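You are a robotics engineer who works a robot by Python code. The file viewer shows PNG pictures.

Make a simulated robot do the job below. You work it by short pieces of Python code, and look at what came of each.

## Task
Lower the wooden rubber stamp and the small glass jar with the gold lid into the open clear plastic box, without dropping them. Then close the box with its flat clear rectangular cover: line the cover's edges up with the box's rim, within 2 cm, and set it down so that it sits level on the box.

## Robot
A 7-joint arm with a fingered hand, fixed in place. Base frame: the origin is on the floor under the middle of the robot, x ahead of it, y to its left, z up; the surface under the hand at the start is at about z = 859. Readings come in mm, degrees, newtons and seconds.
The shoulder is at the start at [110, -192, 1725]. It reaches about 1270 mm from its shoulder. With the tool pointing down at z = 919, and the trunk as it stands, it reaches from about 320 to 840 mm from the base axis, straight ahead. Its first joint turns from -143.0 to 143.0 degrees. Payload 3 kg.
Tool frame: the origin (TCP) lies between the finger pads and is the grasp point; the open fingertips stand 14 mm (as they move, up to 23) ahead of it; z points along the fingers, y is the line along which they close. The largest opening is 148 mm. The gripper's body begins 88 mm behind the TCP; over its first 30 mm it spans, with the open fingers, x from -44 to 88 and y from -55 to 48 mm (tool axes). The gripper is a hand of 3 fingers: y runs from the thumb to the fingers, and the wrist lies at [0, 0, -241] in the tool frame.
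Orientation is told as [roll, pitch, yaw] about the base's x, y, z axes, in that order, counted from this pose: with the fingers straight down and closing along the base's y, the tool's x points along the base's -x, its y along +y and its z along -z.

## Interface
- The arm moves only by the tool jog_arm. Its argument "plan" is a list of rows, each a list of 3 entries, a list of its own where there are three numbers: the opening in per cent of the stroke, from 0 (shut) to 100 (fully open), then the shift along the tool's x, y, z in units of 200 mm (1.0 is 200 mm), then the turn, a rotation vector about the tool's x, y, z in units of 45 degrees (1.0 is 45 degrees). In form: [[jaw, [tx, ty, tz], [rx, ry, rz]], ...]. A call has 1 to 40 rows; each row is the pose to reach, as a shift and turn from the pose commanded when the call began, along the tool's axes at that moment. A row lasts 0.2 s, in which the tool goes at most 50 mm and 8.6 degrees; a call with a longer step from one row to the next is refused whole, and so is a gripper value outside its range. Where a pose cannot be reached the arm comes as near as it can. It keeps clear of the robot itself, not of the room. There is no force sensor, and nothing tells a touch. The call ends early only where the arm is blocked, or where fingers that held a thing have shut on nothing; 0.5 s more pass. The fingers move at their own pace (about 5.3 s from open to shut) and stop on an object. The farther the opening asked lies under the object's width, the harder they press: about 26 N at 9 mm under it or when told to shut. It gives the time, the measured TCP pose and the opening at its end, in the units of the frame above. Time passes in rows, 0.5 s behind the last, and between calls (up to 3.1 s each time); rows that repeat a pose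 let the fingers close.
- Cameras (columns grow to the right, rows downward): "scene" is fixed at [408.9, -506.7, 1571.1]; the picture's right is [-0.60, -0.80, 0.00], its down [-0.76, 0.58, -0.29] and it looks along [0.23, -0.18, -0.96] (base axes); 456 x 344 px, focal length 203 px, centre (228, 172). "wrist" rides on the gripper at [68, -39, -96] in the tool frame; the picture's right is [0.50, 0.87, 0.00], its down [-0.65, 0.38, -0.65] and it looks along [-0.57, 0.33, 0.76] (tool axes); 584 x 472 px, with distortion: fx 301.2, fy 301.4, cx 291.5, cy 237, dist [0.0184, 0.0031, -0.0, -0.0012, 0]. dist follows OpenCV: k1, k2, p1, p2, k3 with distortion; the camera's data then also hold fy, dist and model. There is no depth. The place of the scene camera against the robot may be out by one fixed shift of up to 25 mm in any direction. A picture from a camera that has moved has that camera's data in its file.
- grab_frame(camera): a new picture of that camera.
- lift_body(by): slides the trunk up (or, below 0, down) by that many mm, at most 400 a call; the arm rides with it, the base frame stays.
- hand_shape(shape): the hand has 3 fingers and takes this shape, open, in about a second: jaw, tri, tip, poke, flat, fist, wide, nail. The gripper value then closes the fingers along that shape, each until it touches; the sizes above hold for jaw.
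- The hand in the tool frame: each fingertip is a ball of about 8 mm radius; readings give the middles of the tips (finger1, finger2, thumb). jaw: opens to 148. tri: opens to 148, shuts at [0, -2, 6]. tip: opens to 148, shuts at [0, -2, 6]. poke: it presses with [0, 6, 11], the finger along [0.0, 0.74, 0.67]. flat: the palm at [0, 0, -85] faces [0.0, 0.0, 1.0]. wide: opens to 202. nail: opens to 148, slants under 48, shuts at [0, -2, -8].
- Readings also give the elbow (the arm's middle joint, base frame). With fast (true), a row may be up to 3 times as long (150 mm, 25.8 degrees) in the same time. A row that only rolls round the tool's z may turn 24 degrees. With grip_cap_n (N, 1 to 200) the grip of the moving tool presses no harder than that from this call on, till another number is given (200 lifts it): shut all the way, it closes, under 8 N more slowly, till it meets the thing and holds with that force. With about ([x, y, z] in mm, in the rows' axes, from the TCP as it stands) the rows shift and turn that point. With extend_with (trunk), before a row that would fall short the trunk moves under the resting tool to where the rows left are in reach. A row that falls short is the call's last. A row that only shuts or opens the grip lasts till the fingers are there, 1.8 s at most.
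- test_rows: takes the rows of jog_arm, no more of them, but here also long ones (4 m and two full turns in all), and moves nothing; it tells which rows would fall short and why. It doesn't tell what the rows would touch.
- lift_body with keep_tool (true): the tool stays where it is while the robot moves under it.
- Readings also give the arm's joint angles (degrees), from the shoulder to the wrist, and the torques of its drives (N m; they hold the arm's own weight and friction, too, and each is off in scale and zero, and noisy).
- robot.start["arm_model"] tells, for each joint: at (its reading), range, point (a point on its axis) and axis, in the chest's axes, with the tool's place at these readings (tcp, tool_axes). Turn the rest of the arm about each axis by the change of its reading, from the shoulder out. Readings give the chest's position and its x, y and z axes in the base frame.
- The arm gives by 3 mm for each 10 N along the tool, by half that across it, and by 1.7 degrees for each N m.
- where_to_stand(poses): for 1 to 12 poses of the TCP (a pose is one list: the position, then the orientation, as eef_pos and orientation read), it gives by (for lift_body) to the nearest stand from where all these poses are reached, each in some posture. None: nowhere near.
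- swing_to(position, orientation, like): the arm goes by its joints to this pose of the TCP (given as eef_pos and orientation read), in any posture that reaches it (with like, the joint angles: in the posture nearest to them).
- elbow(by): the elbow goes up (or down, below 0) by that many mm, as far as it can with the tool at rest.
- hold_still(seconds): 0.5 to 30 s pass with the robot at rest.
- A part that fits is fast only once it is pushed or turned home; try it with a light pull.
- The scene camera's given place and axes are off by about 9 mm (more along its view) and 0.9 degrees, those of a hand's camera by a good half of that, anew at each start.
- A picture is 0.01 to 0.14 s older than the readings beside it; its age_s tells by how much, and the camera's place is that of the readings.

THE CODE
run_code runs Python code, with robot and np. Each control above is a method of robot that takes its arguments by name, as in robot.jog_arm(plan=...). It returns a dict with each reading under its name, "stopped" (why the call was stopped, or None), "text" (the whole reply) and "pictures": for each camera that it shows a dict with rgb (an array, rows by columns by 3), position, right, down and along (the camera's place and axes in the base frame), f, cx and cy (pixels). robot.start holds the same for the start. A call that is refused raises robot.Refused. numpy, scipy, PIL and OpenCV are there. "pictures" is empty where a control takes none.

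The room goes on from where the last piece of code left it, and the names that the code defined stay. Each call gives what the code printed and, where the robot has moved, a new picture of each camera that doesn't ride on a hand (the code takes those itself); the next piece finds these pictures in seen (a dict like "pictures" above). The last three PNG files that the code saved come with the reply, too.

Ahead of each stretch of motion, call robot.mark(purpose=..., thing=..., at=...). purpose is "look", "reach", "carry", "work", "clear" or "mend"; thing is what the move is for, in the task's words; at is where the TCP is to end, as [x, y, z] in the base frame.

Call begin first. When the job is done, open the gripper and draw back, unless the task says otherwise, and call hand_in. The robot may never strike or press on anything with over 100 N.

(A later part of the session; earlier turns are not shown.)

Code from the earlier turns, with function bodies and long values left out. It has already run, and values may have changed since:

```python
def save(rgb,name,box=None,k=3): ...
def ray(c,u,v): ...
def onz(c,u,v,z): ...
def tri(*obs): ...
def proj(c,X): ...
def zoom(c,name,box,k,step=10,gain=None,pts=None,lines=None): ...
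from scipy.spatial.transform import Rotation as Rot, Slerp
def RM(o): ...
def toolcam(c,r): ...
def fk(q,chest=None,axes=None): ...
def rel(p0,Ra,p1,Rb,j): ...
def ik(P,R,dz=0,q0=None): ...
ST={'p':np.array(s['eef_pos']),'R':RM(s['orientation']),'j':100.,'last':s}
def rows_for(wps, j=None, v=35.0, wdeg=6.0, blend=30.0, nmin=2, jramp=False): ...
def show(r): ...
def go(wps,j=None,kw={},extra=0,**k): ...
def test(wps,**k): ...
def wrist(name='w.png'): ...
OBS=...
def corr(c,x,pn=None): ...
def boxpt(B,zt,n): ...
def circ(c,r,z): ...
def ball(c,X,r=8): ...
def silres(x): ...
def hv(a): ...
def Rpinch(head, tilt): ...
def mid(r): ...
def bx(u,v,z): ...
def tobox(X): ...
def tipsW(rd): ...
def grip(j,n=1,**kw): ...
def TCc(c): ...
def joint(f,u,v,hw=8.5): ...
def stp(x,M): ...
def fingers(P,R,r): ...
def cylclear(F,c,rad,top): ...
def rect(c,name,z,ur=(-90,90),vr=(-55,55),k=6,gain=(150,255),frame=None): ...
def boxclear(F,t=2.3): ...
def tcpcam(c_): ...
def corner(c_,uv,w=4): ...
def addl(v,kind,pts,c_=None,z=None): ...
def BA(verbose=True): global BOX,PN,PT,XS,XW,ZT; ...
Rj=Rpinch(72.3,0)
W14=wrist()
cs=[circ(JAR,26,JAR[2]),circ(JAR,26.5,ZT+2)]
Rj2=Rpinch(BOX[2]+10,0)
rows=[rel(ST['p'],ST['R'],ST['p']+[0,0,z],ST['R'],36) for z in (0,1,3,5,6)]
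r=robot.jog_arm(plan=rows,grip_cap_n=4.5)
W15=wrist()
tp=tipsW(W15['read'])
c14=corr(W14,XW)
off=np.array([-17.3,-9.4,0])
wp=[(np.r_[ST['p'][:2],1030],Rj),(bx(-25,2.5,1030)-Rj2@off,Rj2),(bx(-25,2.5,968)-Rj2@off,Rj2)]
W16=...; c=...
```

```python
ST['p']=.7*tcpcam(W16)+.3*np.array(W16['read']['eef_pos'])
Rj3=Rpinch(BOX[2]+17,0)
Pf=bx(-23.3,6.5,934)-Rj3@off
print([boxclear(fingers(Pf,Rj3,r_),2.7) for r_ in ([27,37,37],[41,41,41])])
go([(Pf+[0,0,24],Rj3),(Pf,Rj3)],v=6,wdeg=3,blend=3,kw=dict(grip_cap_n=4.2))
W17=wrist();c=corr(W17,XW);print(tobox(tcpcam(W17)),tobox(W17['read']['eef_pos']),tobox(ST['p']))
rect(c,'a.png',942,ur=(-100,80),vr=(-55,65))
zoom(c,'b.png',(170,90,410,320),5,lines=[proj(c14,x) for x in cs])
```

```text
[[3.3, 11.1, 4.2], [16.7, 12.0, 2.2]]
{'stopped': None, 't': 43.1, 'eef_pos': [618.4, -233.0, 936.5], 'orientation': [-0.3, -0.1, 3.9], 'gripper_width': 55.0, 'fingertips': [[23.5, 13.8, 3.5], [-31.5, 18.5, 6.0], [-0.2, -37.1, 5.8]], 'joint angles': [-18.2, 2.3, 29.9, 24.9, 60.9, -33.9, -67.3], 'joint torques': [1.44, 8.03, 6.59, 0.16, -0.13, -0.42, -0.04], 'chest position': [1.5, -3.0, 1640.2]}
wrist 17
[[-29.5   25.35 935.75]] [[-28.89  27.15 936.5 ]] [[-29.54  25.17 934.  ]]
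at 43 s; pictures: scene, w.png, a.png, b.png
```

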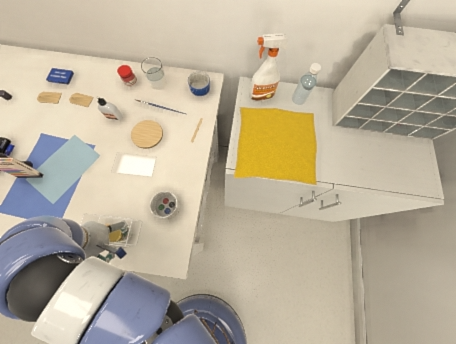

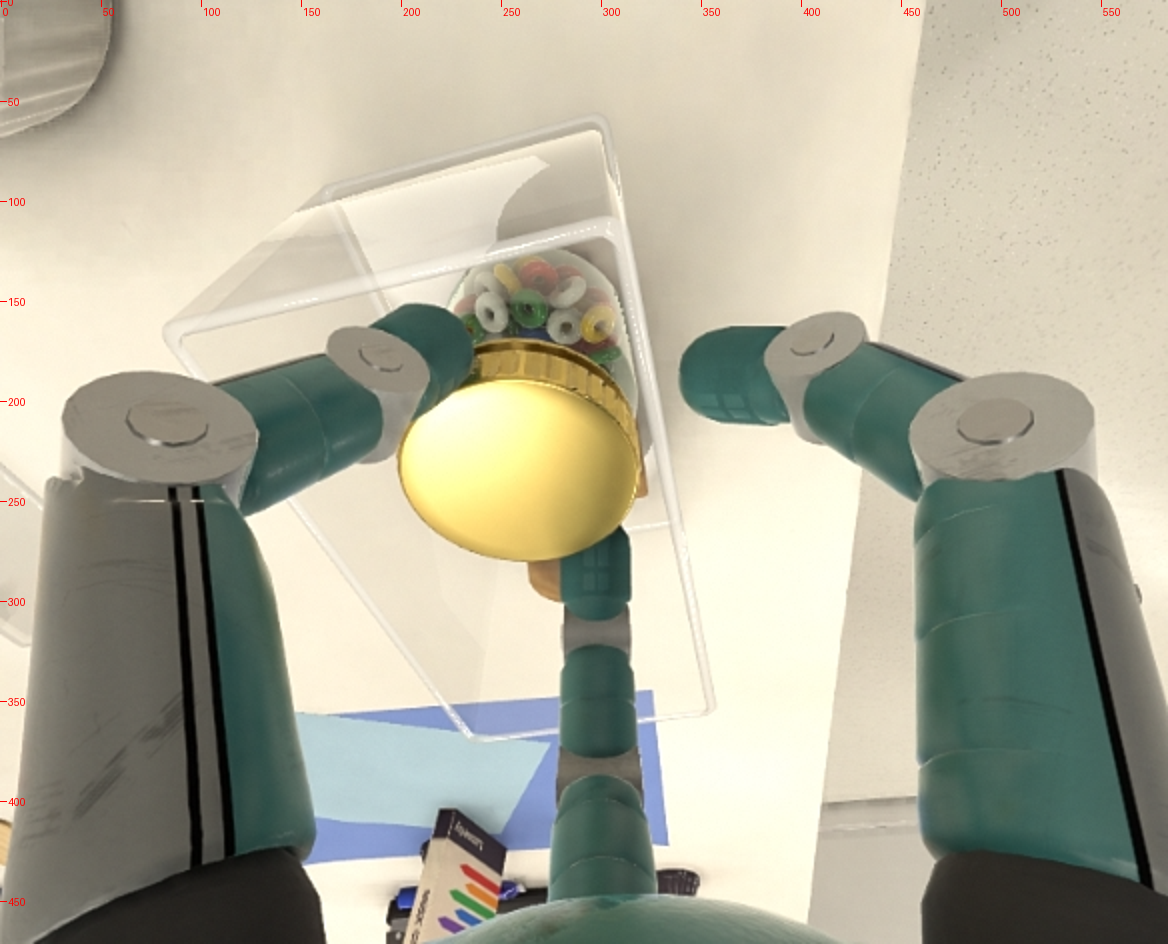

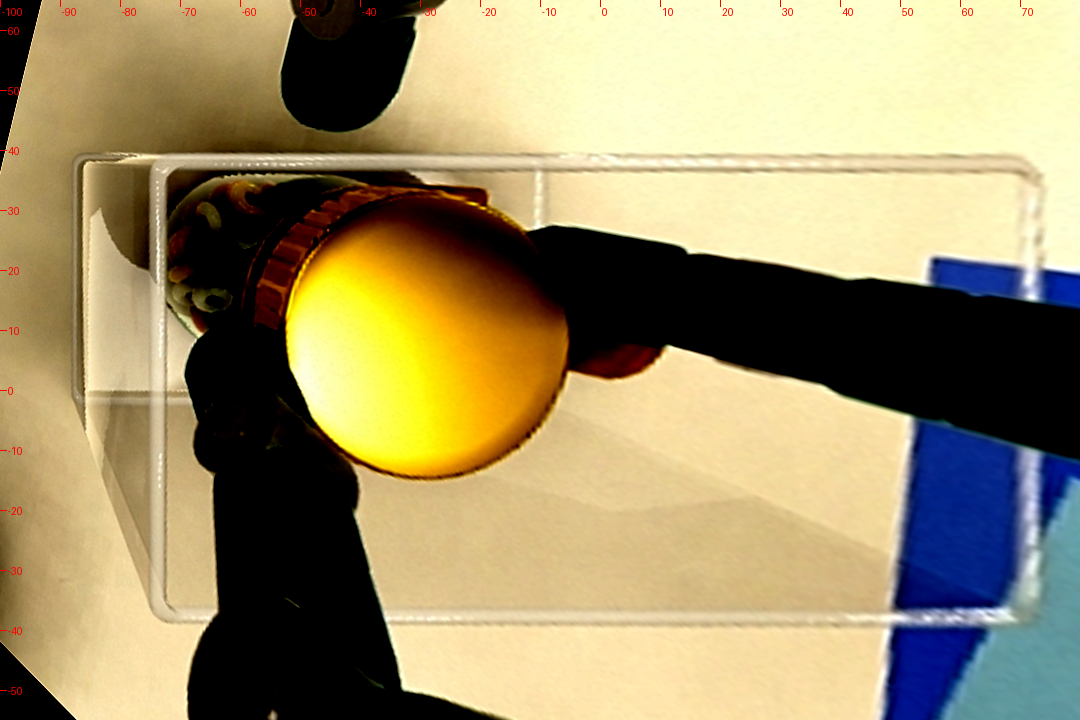

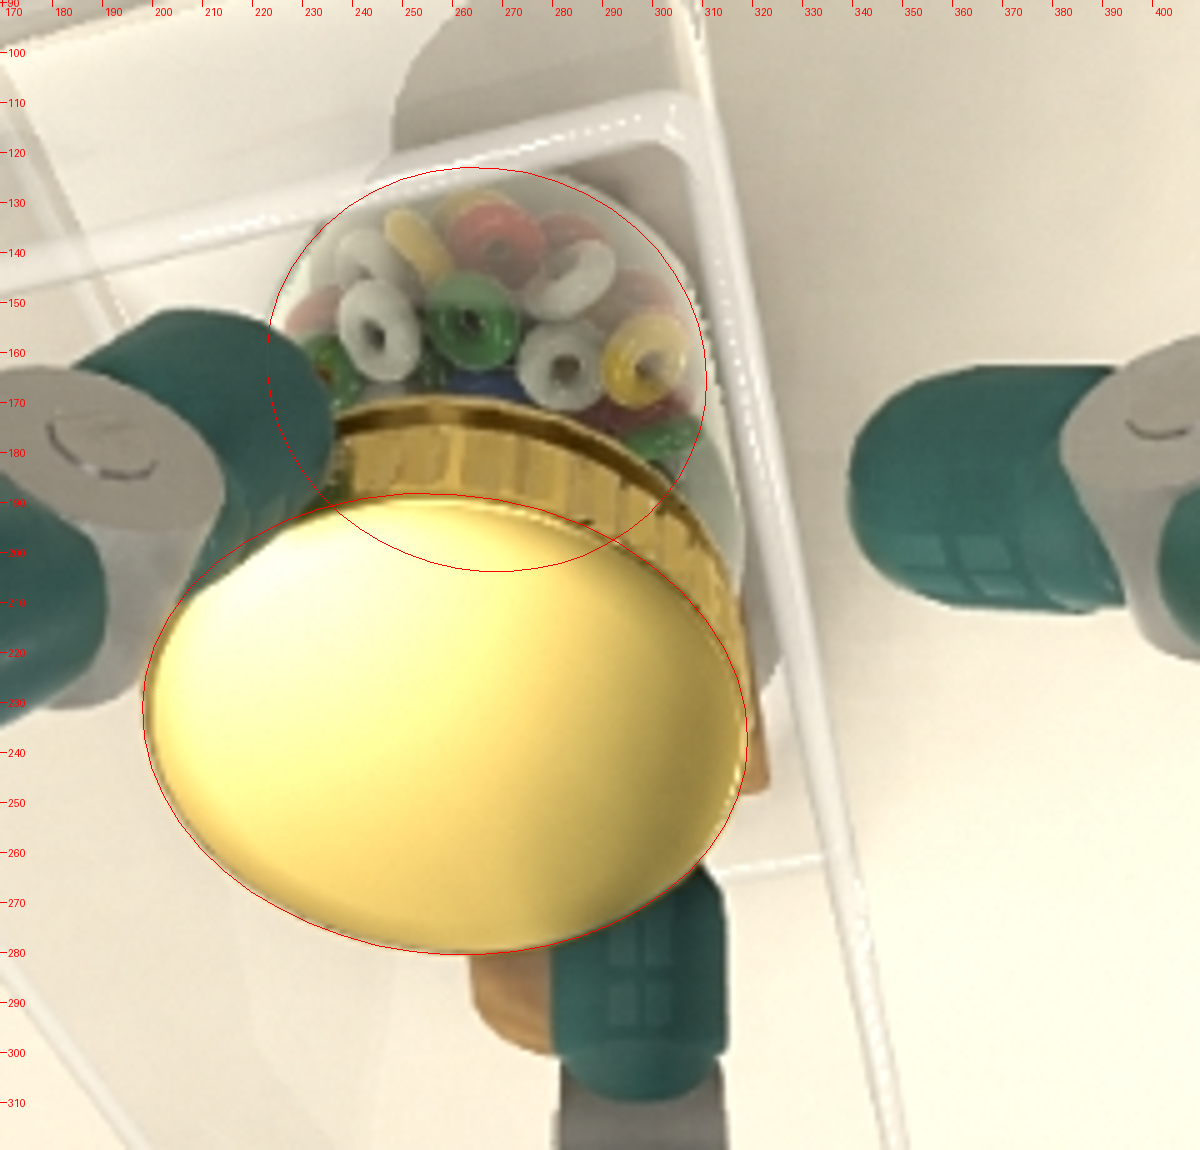

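```python
Pf2=Pf+[0,0,-1.3]
rows=[rel(ST['p'],ST['R'],Pf2,ST['R'],j) for j in (36,36,45,45,45)]
r=robot.jog_arm(plan=rows);ST.update(p=Pf2,j=45,last=r);show(r)
W18=wrist('w0.png')
ft=np.array(r['fingertips']);d=np.linalg.norm(ft[1]-ft[2]);print(d)
if d>68:
    robot.mark(purpose='clear',thing='small glass jar with the gold lid',at=(Pf2+[0,0,48]).round(1).tolist())
    rows=[rel(ST['p'],ST['R'],Pf2+[0,0,z],ST['R'],j) for z,j in ((2,45),(6,45),(12,45),(20,48),(31,52),(41,56),(48,60))]
    r=robot.jog_arm(plan=rows);ST.update(p=Pf2+[0,0,48],j=60,last=r);show(r)
    W19=wrist();c=corr(W19,XW);rect(c,'a.png',942,ur=(-100,80),vr=(-55,65),gain=(50,255))
```

```text
{'stopped': None, 't': 44.9, 'eef_pos': [620.9, -233.5, 936.1], 'orientation': [0.3, -0.5, 3.9], 'gripper_width': 64.4, 'fingertips': [[29.6, 16.9, 3.9], [-35.2, 21.1, 4.6], [-0.7, -42.6, 5.0]], 'joint angles': [-17.7, 2.3, 29.9, 24.9, 61.2, -33.7, -67.8], 'joint torques': [1.33, 4.05, 5.46, -3.98, -0.37, 0.29, 0.0], 'chest position': [-0.1, -3.3, 1639.7]}
wrist 18
72.44377129884943
{'stopped': None, 't': 46.9, 'eef_pos': [621.5, -234.7, 980.4], 'orientation': [0.1, 0.0, 4.1], 'gripper_width': 87.4, 'fingertips': [[44.9, 26.2, 6.0], [-45.4, 25.2, 5.8], [-0.5, -51.2, 5.8]], 'joint angles': [-13.7, 3.3, 31.0, 26.6, 65.5, -35.8, -65.2], 'joint torques': [1.59, 10.85, 6.72, 1.77, 0.0, 0.16, -0.12], 'chest position': [1.0, -2.6, 1641.1]}
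wrist 19
at 47 s; pictures: scene, w0.png, w.png, a.png
```

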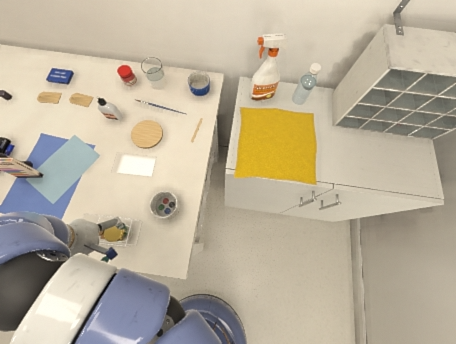

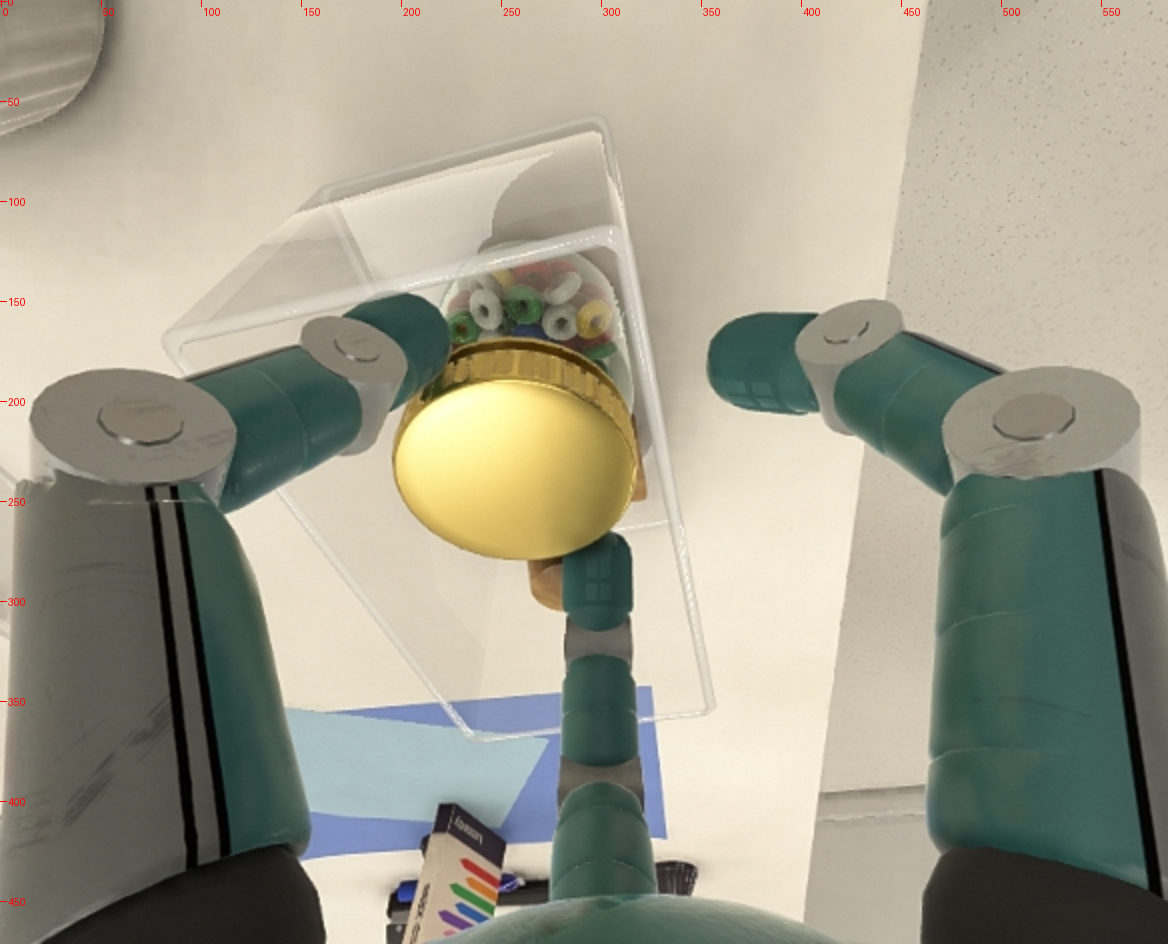

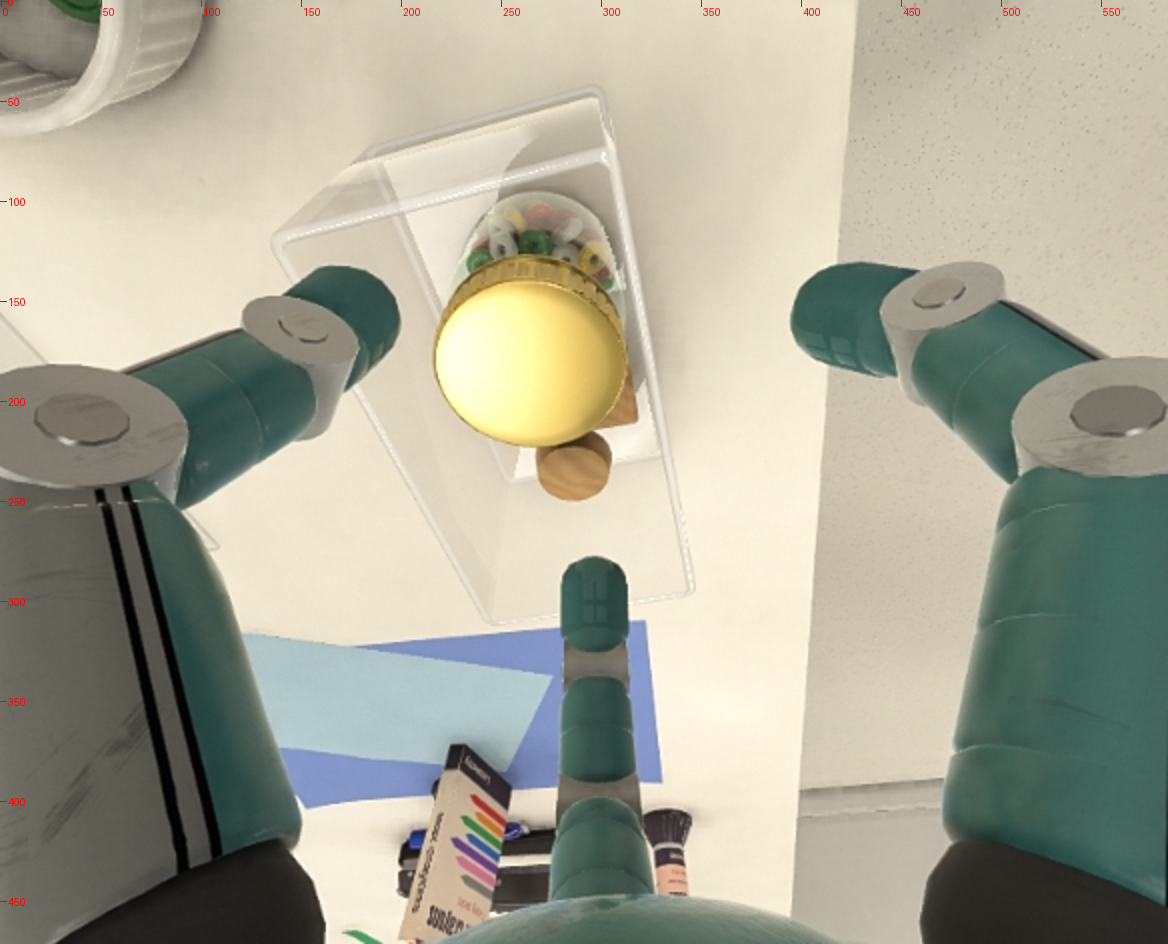

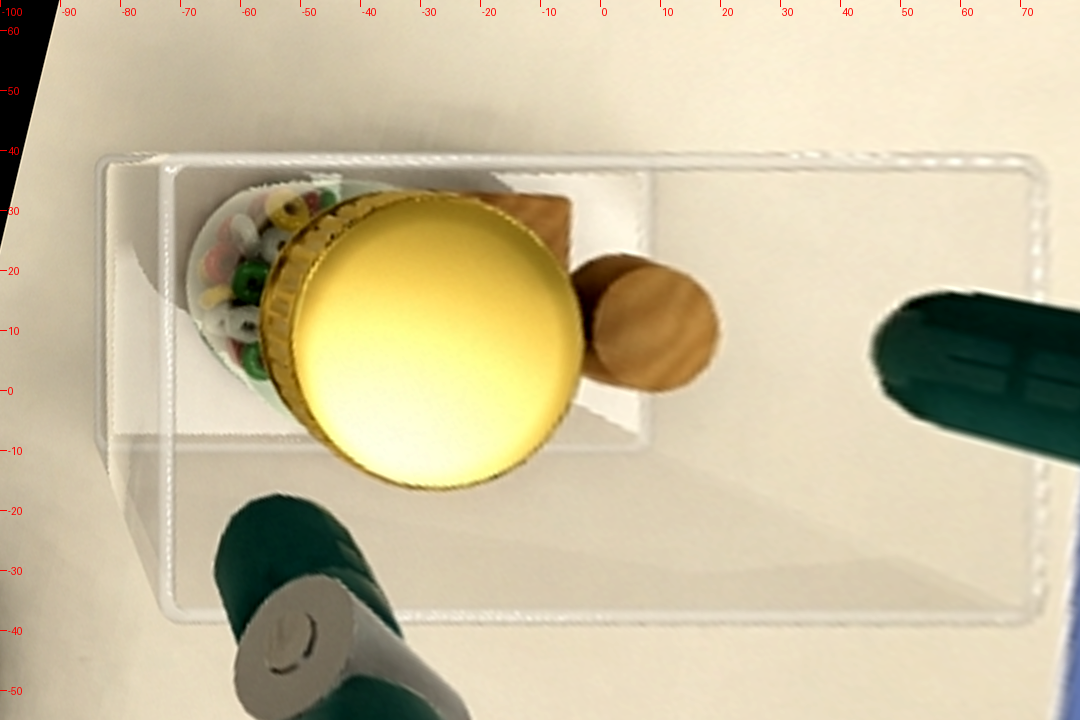

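```python
OBS['T_blue2'][14]=corner(W14,(443.5,325.7));OBS['T_teal2'][14]=corner(W14,(369.5,352.5));OBS['T_teal'][14]=(159.5,306)
OBS['T_blue2'][16]=corner(W16,(349.3,316));OBS['T_blue2'][19]=corner(W19,(323,309.5));OBS['T_teal2'][19]=corner(W19,(276.3,337.5))
OBS['green'][16]=(30,24.5)
del OBS['green'][16]
C=BA(False)
COV=(np.array([834,-386.5]),47.3)
rect(C[13],'a.png',865.5,frame=COV,gain=(170,250));rect(C[14],'b.png',865.5,frame=COV,gain=(170,250));rect(C[2],'c.png',865.5,frame=COV,gain=(170,255))
print(C[13]['position'],C[14]['position'],C[2]['position'])
print([onz(C['S'],u,v,868) for u,v in ((131,135),(146,148),(163,134),(147,120))])
```

```text
XW [-3.1  -1.81 -1.54 -0.18  0.66  0.29] [0.51 0.38 0.71 0.09 0.12 0.11] 
XS [18.16  3.2  -7.53 -0.99 -0.2   0.22] 
ZT 860.7394093873053 0.8840691910324513 
BOX [ 658.05 -230.13   47.17  148.08   78.44   81.78] [0.48 0.59 0.16 0.64 0.39 0.45] [ 0.06  0.26  0.54  0.23  0.15  0.43  0.11  0.65 -0.33 -0.72 -0.13 -0.21  0.45 -0.21  0.18 -0.36  0.1  -0.46]
[ 698.6  -365.94 1051.91] [ 698.12 -366.37 1030.22] [ 463.01 -410.47 1043.69]
[array([ 939.23, -436.24,  868.  ]), array([ 858.3 , -454.84,  868.  ]), array([ 870.85, -535.93,  868.  ]), array([ 960.27, -517.71,  868.  ])]
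at 47 s; pictures: a.png, b.png, c.png
```

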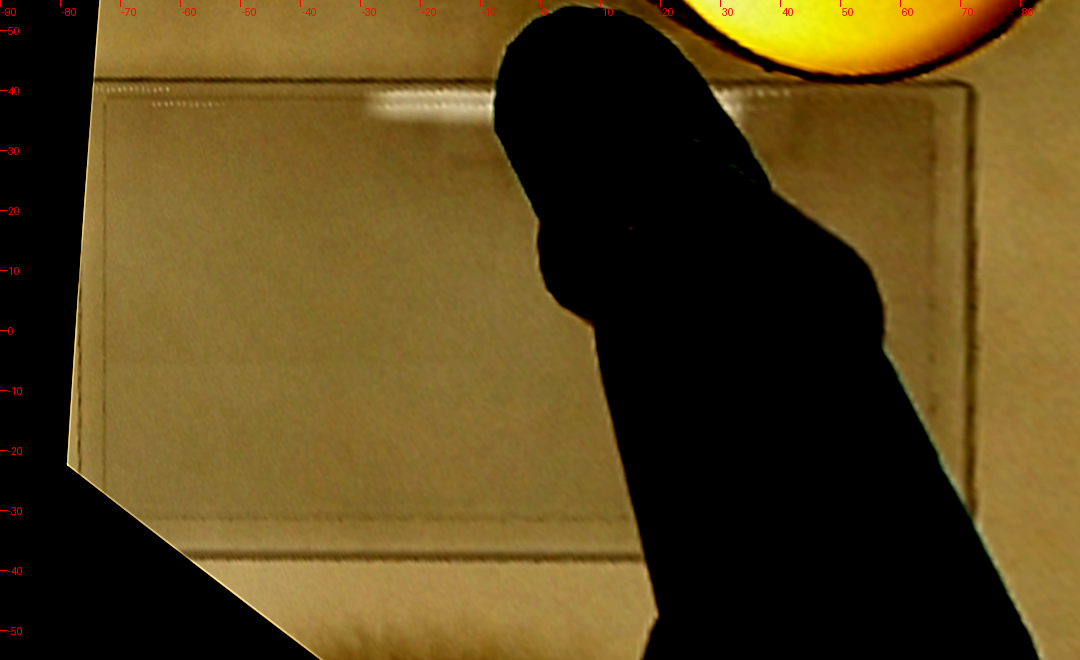

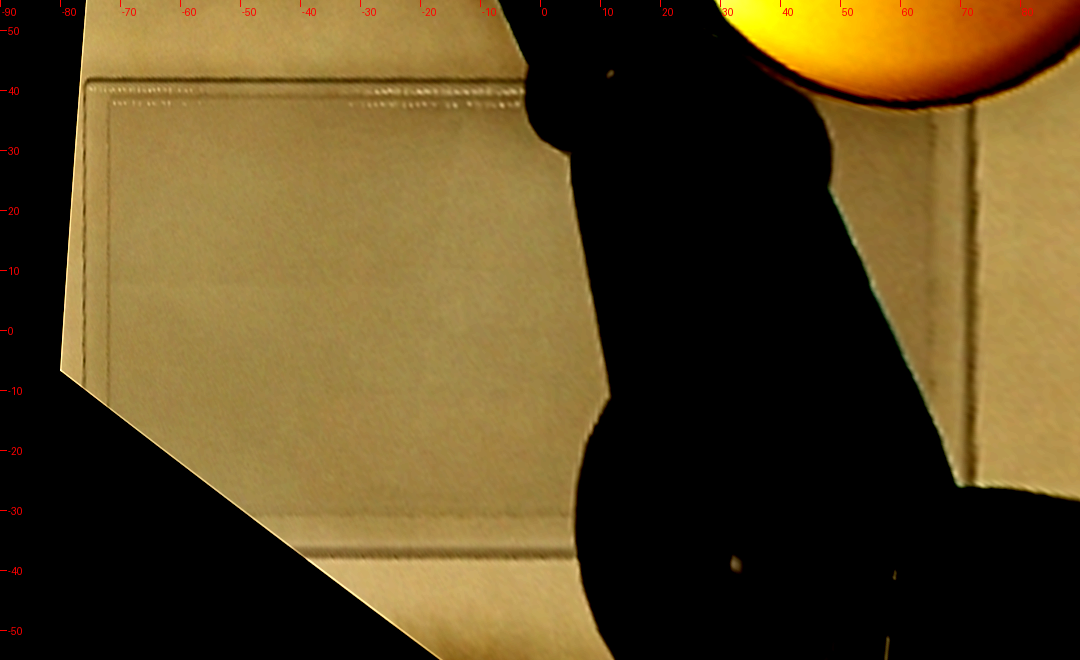

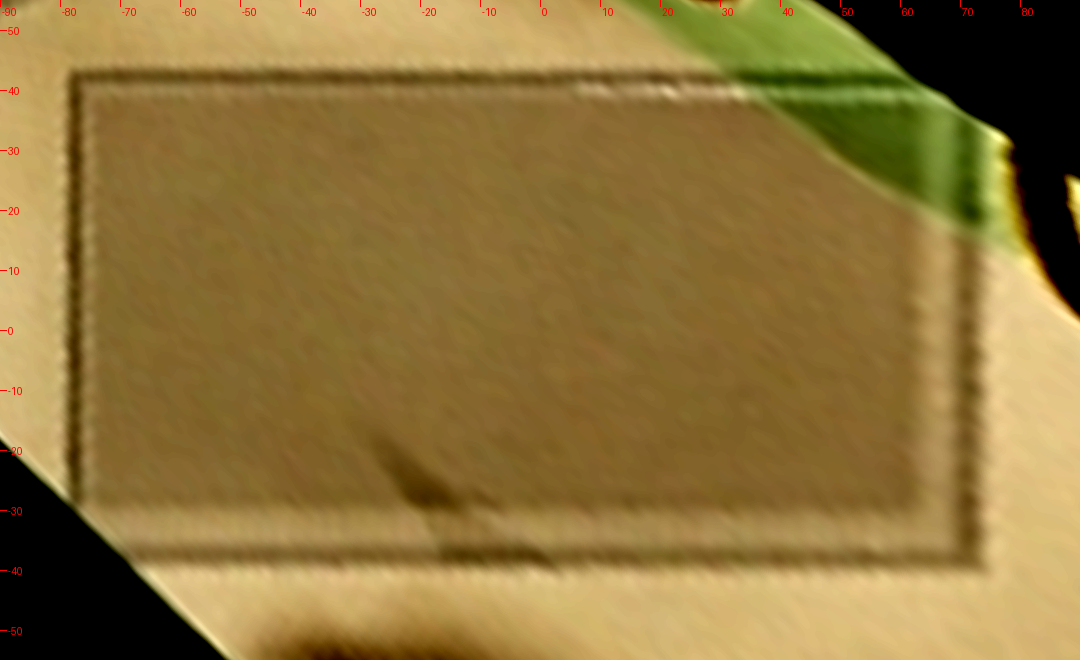

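```python
ST['p']=.4*ST['p']+.3*(tcpcam(W19)+np.array(W19['read']['eef_pos']))
def Rcov(head,tilt): return Rot.from_rotvec(-hv(head+90)*tilt,degrees=True).as_matrix()@RM([0,0,head-30])
def mid1(r): return np.array([.433*r,-.25*r,6])
CV=np.array([831.2,-386.6,ZT])
for tilt in (9,14):
    Rc=Rcov(47.3,tilt);Pc=CV+[0,0,8]-Rc@mid1(52.5);print(Pc)
    Pb=bx(0,0,950)-Rc@mid1(52.5)
    seq=[(Pc+[-80,50,105],Rc),(Pc+[0,0,50],Rc),(Pc+[0,0,-15],Rc),(Pc+[0,0,110],Rc),(Pb+[0,0,30],Rc),(Pb,Rc),(Pb+[0,0,90],Rc)]
    print(robot.test_rows(plan=[rel(ST['p'],ST['R'],P,R,70) for P,R in seq])['text'])
    print(ik(Pc,Rc,0,W15['read']['joint angles']))
```

```text
[ 848.15 -368.24  878.77]
would fall short: row 3 (row 3: the arm can't take that pose from this posture; short by 12.0 mm and 0.0 degrees; another posture of the arm reaches the last pose; with extend_with the robot looks for a place from which the rows are in reach)
fingertips at the last pose, as now bent (base frame): [[624.0, -199.0, 1041.0], [709.0, -173.0, 1053.0], [690.0, -260.0, 1041.0]]
(array([   4.28,   14.4 ,    6.62,   11.25,   16.24,  -25.95, -121.13]), np.float64(68.99569550582423))
[ 847.49 -368.95  880.91]
every row is in reach
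fingertips at the last pose, as now bent (base frame): [[624.0, -199.0, 1041.0], [708.0, -174.0, 1059.0], [690.0, -260.0, 1041.0]]
(array([   6.3 ,   14.3 ,    6.73,   11.1 ,   20.91,  -25.25, -123.95]), np.float64(64.10881001676282))
at 47 s; pictures: scene
```

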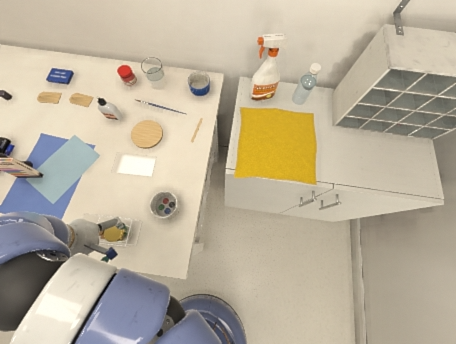

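```python
Rc=Rcov(47.3,12);Pc=CV+[0,0,8]-Rc@mid1(52.5)
wp=[(Pc+[-60,38,100],Rc),(Pc+[0,0,72],Rc)]
if test(wp,v=28,blend=30):
    robot.mark(purpose='reach',thing='flat clear rectangular cover',at=Pc.round(1).tolist())
    go(wp,j=70,v=28,blend=30,kw=dict(grip_cap_n=12))
    r=robot.lift_body(by=-50);ST.update(p=ST['p']+[0,0,-50],last=r);show(r)
    W20=wrist();c=corr(W20,XW);print(tcpcam(W20),ST['p'],tipsW(r))
    COV=(CV[:2],47.3)
    rect(c,'a.png',864.5,frame=COV,vr=(-75,65),gain=(120,255))
```

```text
every row is in reach
fingertips at the last pose, as now bent (base frame): [[797.0, -355.0, 942.0], [882.0, -330.0, 958.0], [863.0, -416.0, 942.0]]
{'stopped': None, 't': 49.8, 'eef_pos': [846.3, -367.7, 955.1], 'orientation': [6.2, -10.2, 16.7], 'gripper_width': 100.0, 'fingertips': [[51.2, 30.0, 5.5], [-52.5, 29.8, 6.6], [-0.3, -60.3, 6.6]], 'joint angles': [-13.2, 17.5, 20.5, 6.7, 34.7, -27.7, -130.8], 'joint torques': [1.21, 17.8, 6.93, 2.67, 0.36, -0.11, -0.06], 'chest position': [2.4, -2.8, 1639.0]}
{'stopped': None, 't': 51.1, 'eef_pos': [845.3, -368.7, 905.2], 'orientation': [6.1, -10.3, 16.7], 'gripper_width': 100.0, 'fingertips': [[51.2, 30.0, 5.5], [-52.5, 29.8, 6.6], [-0.3, -60.3, 6.6]], 'joint angles': [-13.9, 17.6, 20.8, 6.5, 35.0, -27.5, -131.0], 'joint torques': [2.2, 17.28, 6.85, 4.95, 0.27, -0.09, -0.1], 'chest position': [3.3, -1.8, 1590.9]}
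wrist 20
[ 846.17 -368.34  905.71] [ 847.77 -368.65  902.07] [[ 788.7  -353.93  893.8 ]
 [ 886.64 -324.63  911.25]
 [ 864.83 -424.71  892.49]]
at 51 s; pictures: scene, w.png, a.png
```

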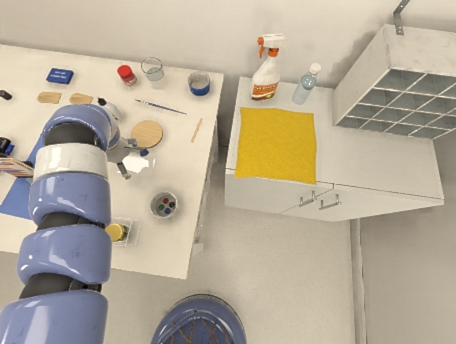

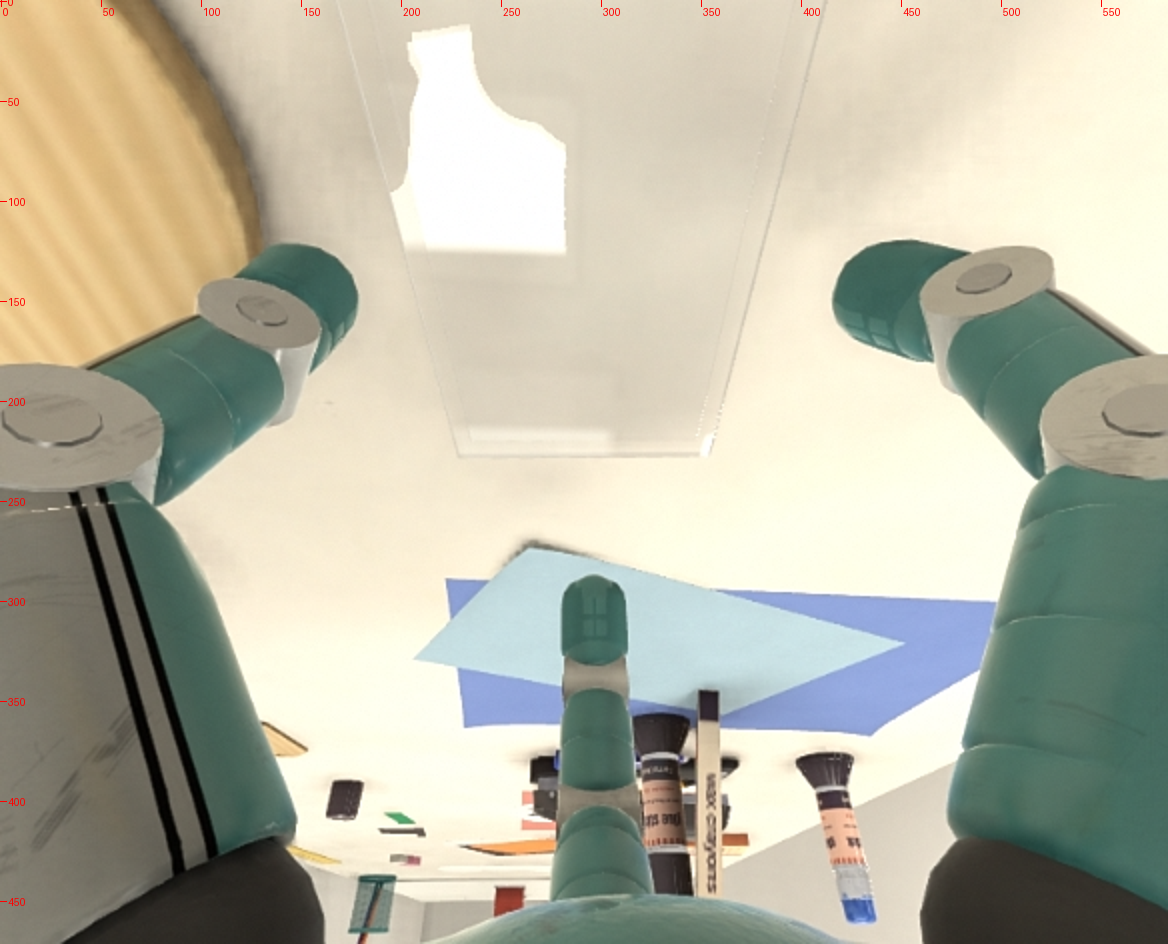

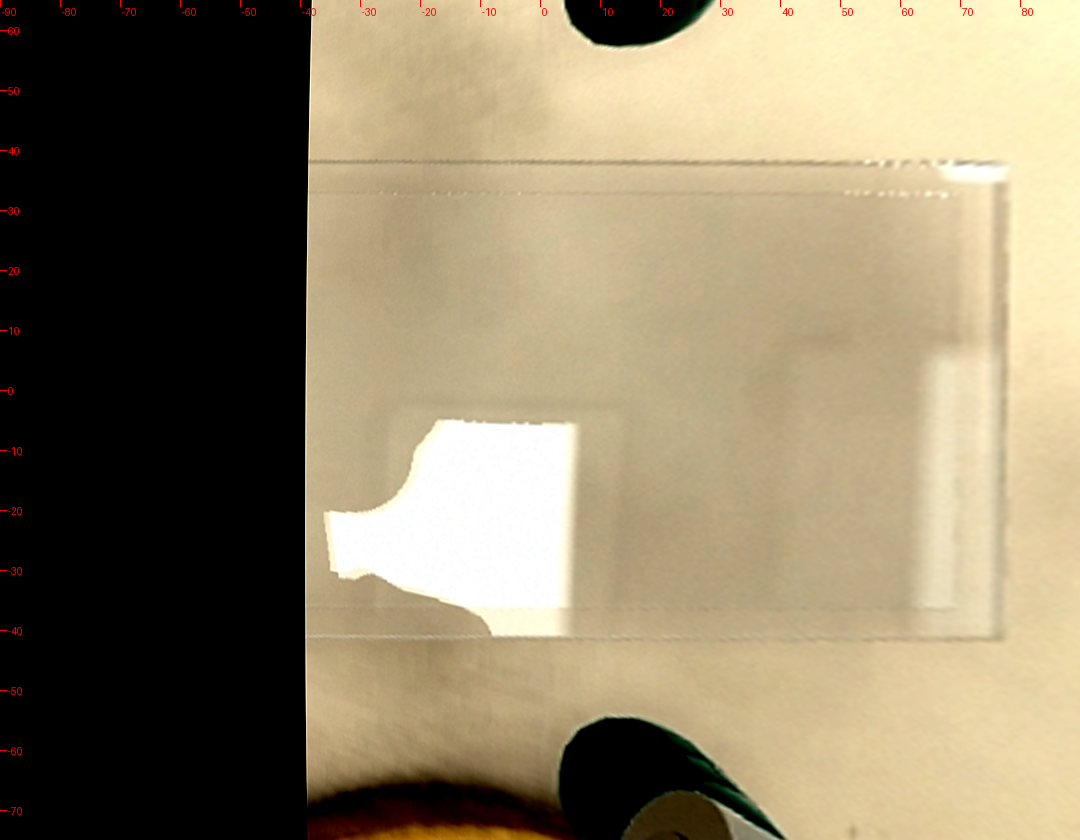

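```python
ST['p']=.7*tcpcam(W20)+.3*np.array(W20['read']['eef_pos'])
CV2=CV-1.4*hv(47.3+90)+.5*hv(47.3)
Pc=np.r_[CV2[:2],866]-Rc@mid1(52.5);print(Pc-ST['p'])
go([(Pc+[0,0,14],Rc),(Pc,Rc)],v=6,blend=4)
W21=wrist();c=corr(W21,XW);print(tcpcam(W21),ST['p'],tipsW(W21['read']))
rect(c,'a.png',865.5,frame=COV,vr=(-75,65),gain=(120,255))
zoom(c,'b.png',(110,90,490,220),3)
```

```text
[  3.22  -0.78 -28.23]
{'stopped': None, 't': 53.0, 'eef_pos': [848.7, -367.5, 880.6], 'orientation': [6.1, -9.8, 16.8], 'gripper_width': 102.1, 'fingertips': [[51.2, 30.0, 5.5], [-52.5, 29.8, 6.6], [-0.3, -60.3, 6.6]], 'joint angles': [-10.2, 19.2, 17.8, 4.1, 29.8, -25.4, -134.0], 'joint torques': [1.74, 0.22, 2.02, -8.45, -0.02, -1.86, -0.05], 'chest position': [2.3, -1.9, 1590.0]}
wrist 21
[ 848.69 -369.03  881.7 ] [ 849.13 -369.23  877.33] [[ 791.98 -352.85  869.64]
 [ 890.01 -323.34  886.19]
 [ 868.22 -423.5   867.87]]
at 53 s; pictures: scene, w.png, a.png, b.png
```

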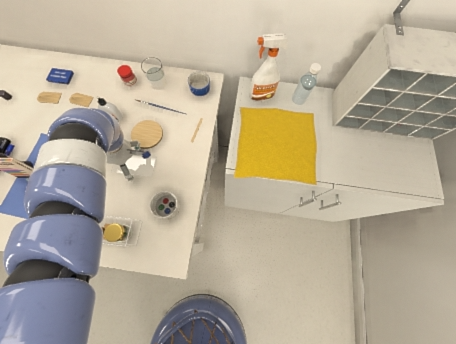

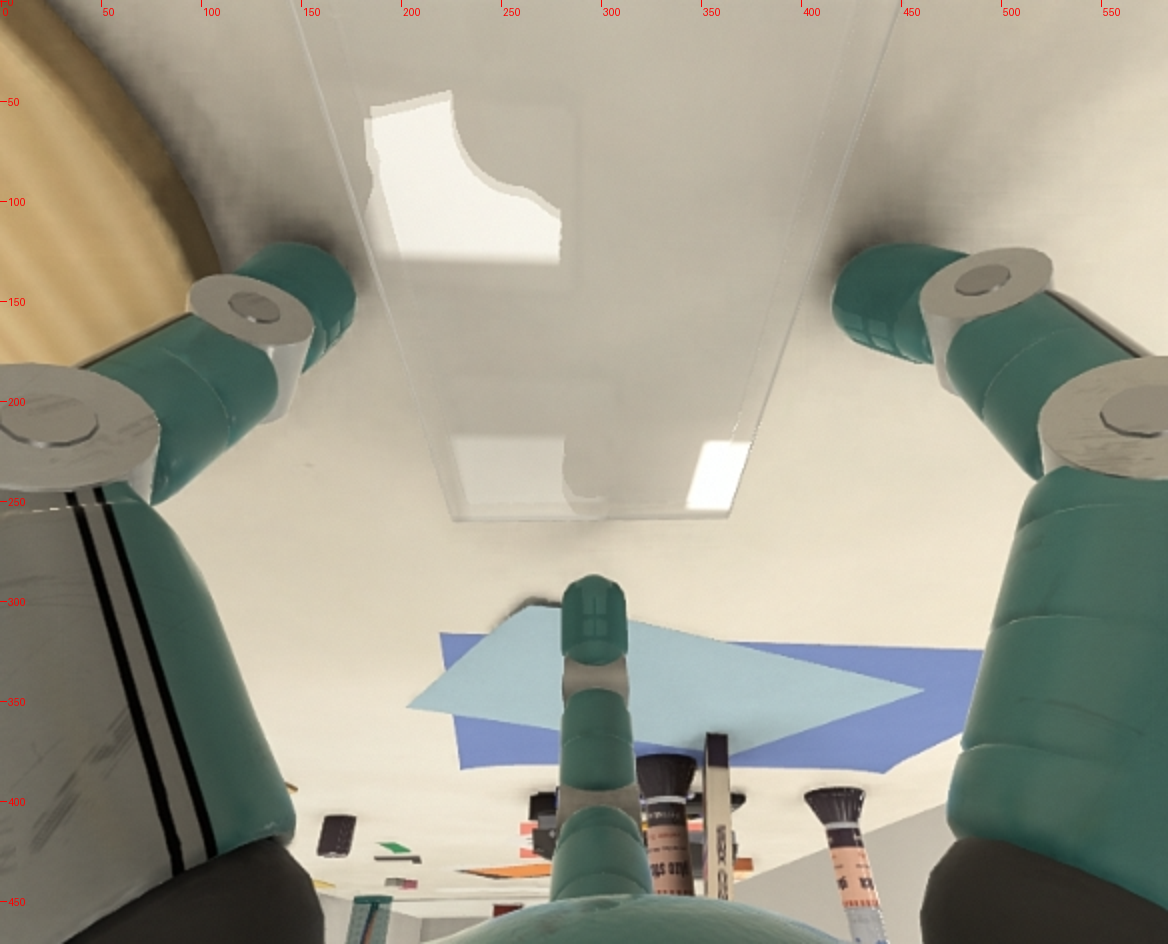

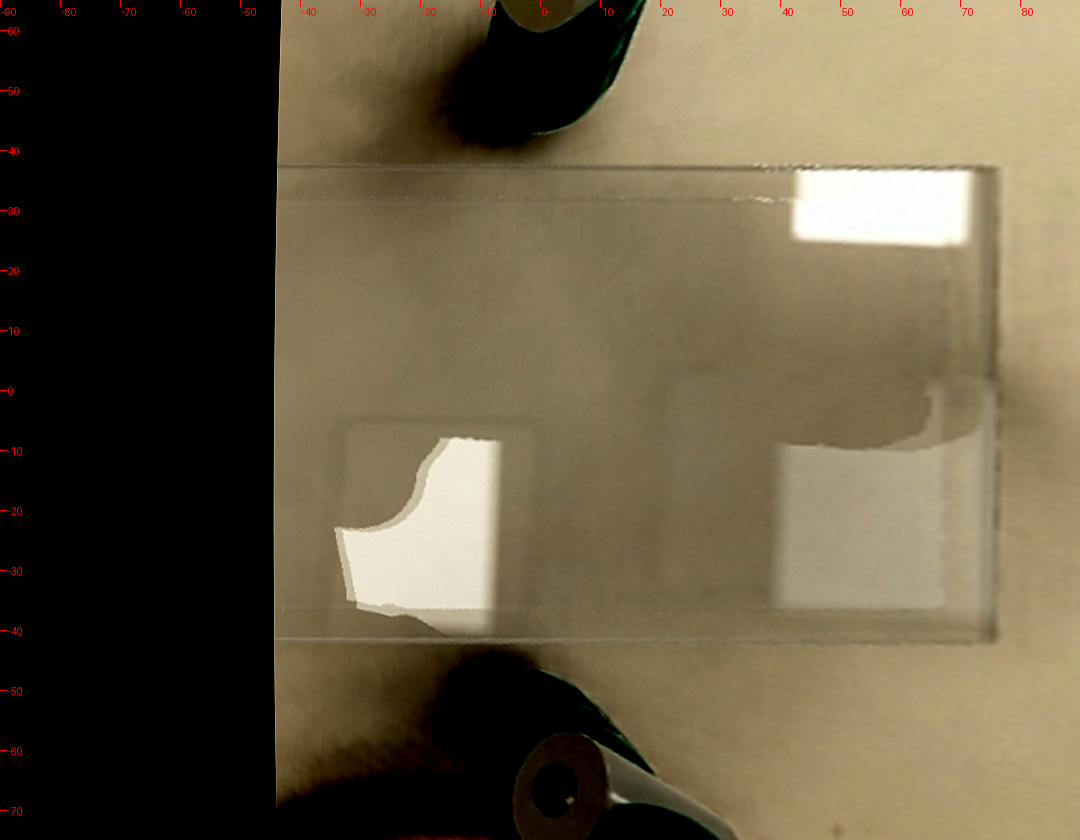

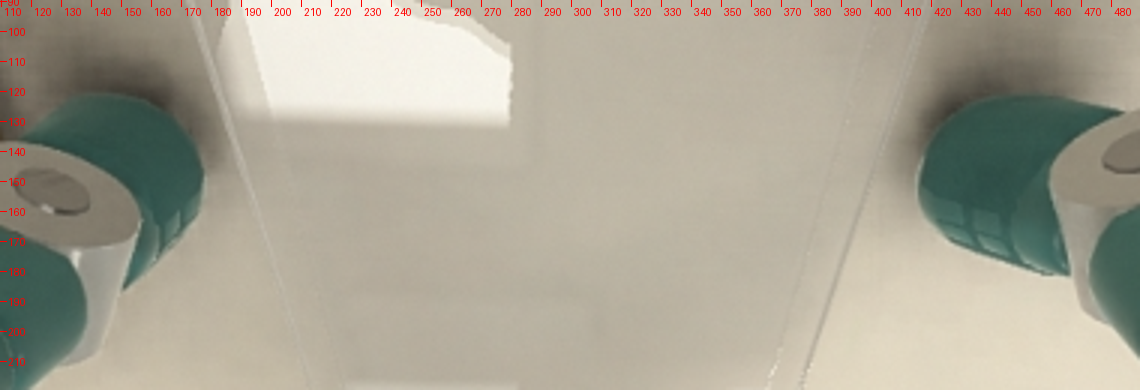

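```python
grip(51,n=3,grip_cap_n=12)
W22=wrist();c=corr(W22,XW);tp=tipsW(W22['read']);print(tcpcam(W22),ST['p'],tp,np.linalg.norm(tp[0]-tp[2]))
rect(c,'a.png',865.5,frame=COV,vr=(-75,65),gain=(120,255))
zoom(c,'b.png',(110,90,490,220),3)
```

```text
{'stopped': None, 't': 54.2, 'eef_pos': [846.4, -369.1, 879.3], 'orientation': [5.8, -9.9, 16.7], 'gripper_width': 80.0, 'fingertips': [[43.0, 27.3, 5.1], [-32.6, 18.5, 5.3], [0.4, -52.2, 6.5]], 'joint angles': [-10.4, 19.0, 17.9, 4.2, 30.0, -25.4, -133.8], 'joint torques': [0.13, 5.64, 0.97, -6.09, 0.54, -0.86, 0.0], 'chest position': [2.0, -2.0, 1589.9]}
wrist 22
[ 846.83 -370.55  878.99] [ 849.13 -369.23  877.33] [[ 798.26 -354.65  869.63]
 [ 872.28 -341.56  881.55]
 [ 862.69 -417.75  867.66]] 90.20515506333334
at 54 s; pictures: scene, w.png, a.png, b.png
```

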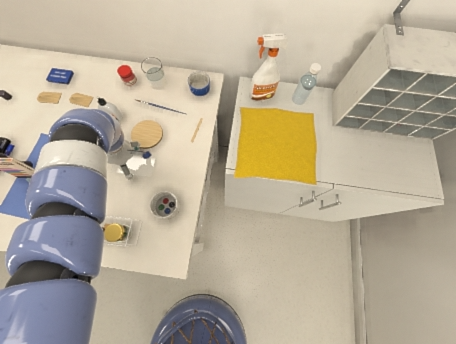

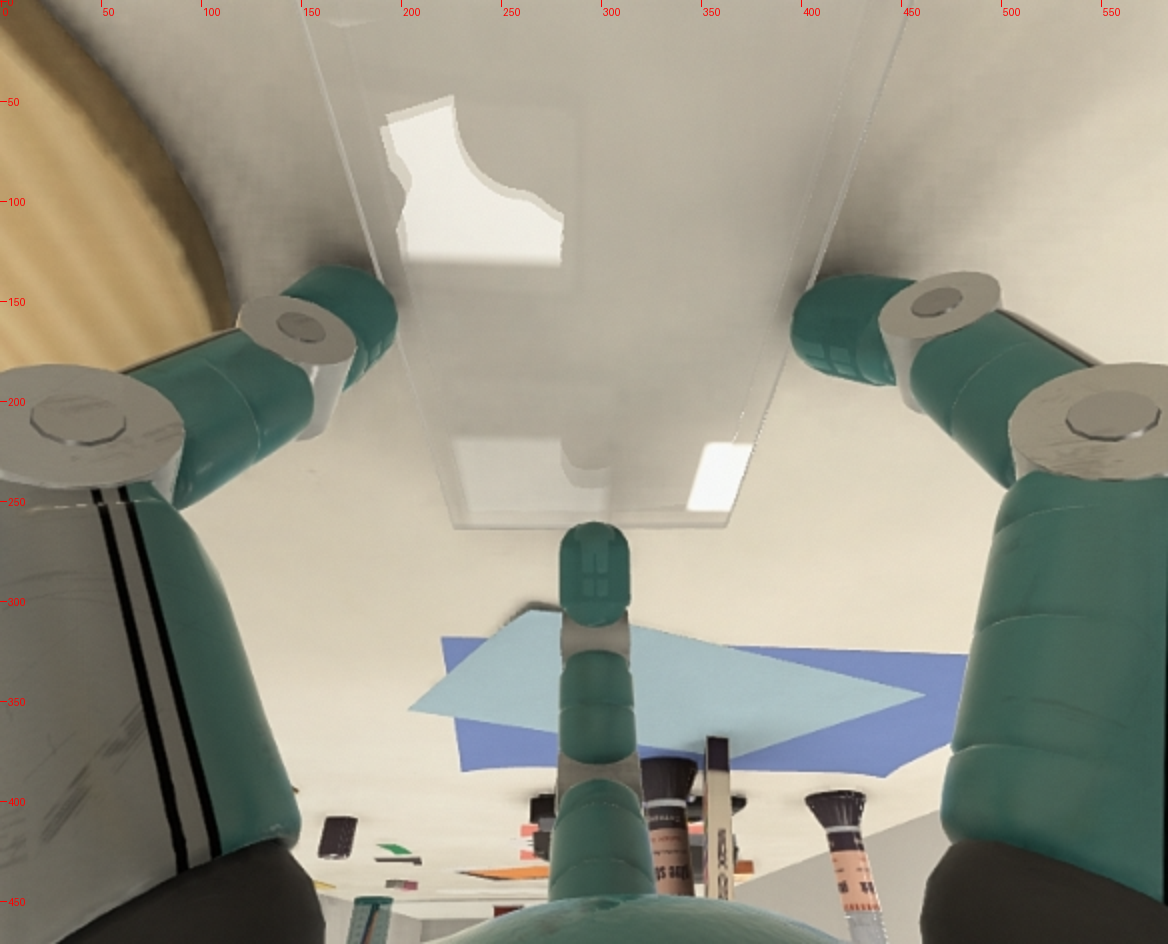

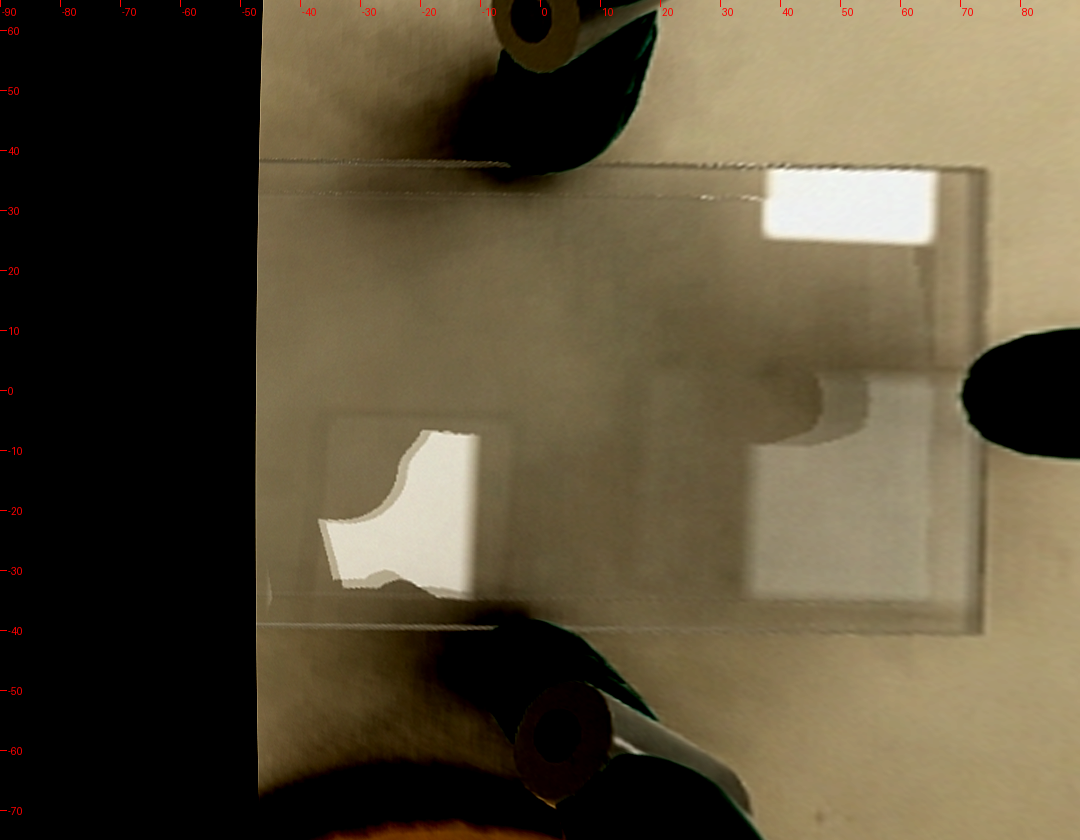

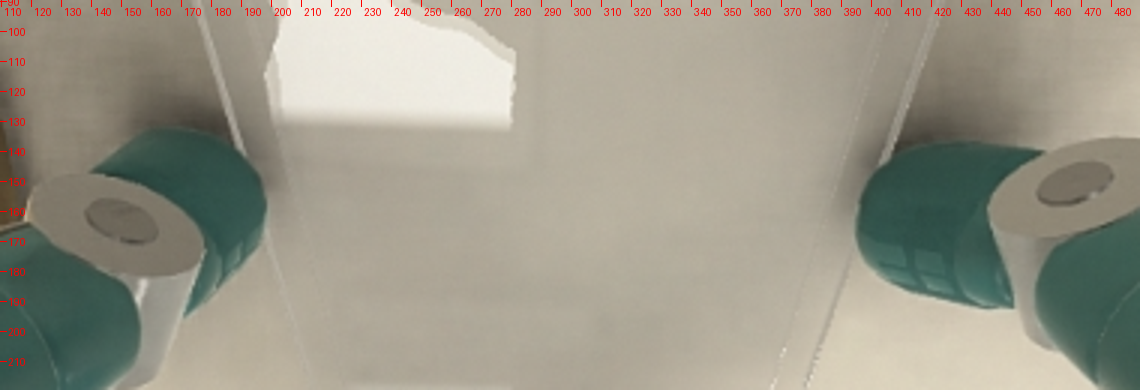

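```python
robot.mark(purpose='carry',thing='flat clear rectangular cover',at=(bx(0,0,949)-Rc@mid1(52.5)).round(1).tolist())
rows=[rel(ST['p'],ST['R'],ST['p']+[0,0,z],ST['R'],51) for z in (2,5,9,13,16)]
r=robot.jog_arm(plan=rows);ST.update(p=ST['p']+[0,0,16],last=r);show(r)
W23=wrist();c=corr(W23,XW);tp=tipsW(W23['read']);print(tcpcam(W23),ST['p'],tp,np.linalg.norm(tp[0]-tp[2]))
rect(c,'a.png',tcpcam(W23)[2]-15,frame=COV,vr=(-75,65),gain=(120,255))
```

```text
{'stopped': None, 't': 55.8, 'eef_pos': [850.5, -368.4, 893.6], 'orientation': [6.1, -10.3, 16.6], 'gripper_width': 73.1, 'fingertips': [[37.0, 23.3, 5.9], [-32.5, 19.4, 5.8], [0.2, -49.2, 5.5]], 'joint angles': [-11.4, 18.4, 18.9, 5.5, 32.1, -26.5, -132.3], 'joint torques': [1.88, 17.27, 7.02, 6.81, 0.39, -0.11, -0.11], 'chest position': [2.9, -2.7, 1590.3]}
wrist 23
[ 850.3  -369.16  892.61] [ 849.13 -369.23  893.33] [[ 809.4  -355.82  883.65]
 [ 876.09 -340.    895.77]
 [ 865.95 -414.23  883.04]] 81.30590384467784
at 56 s; pictures: scene, w.png, a.png
```

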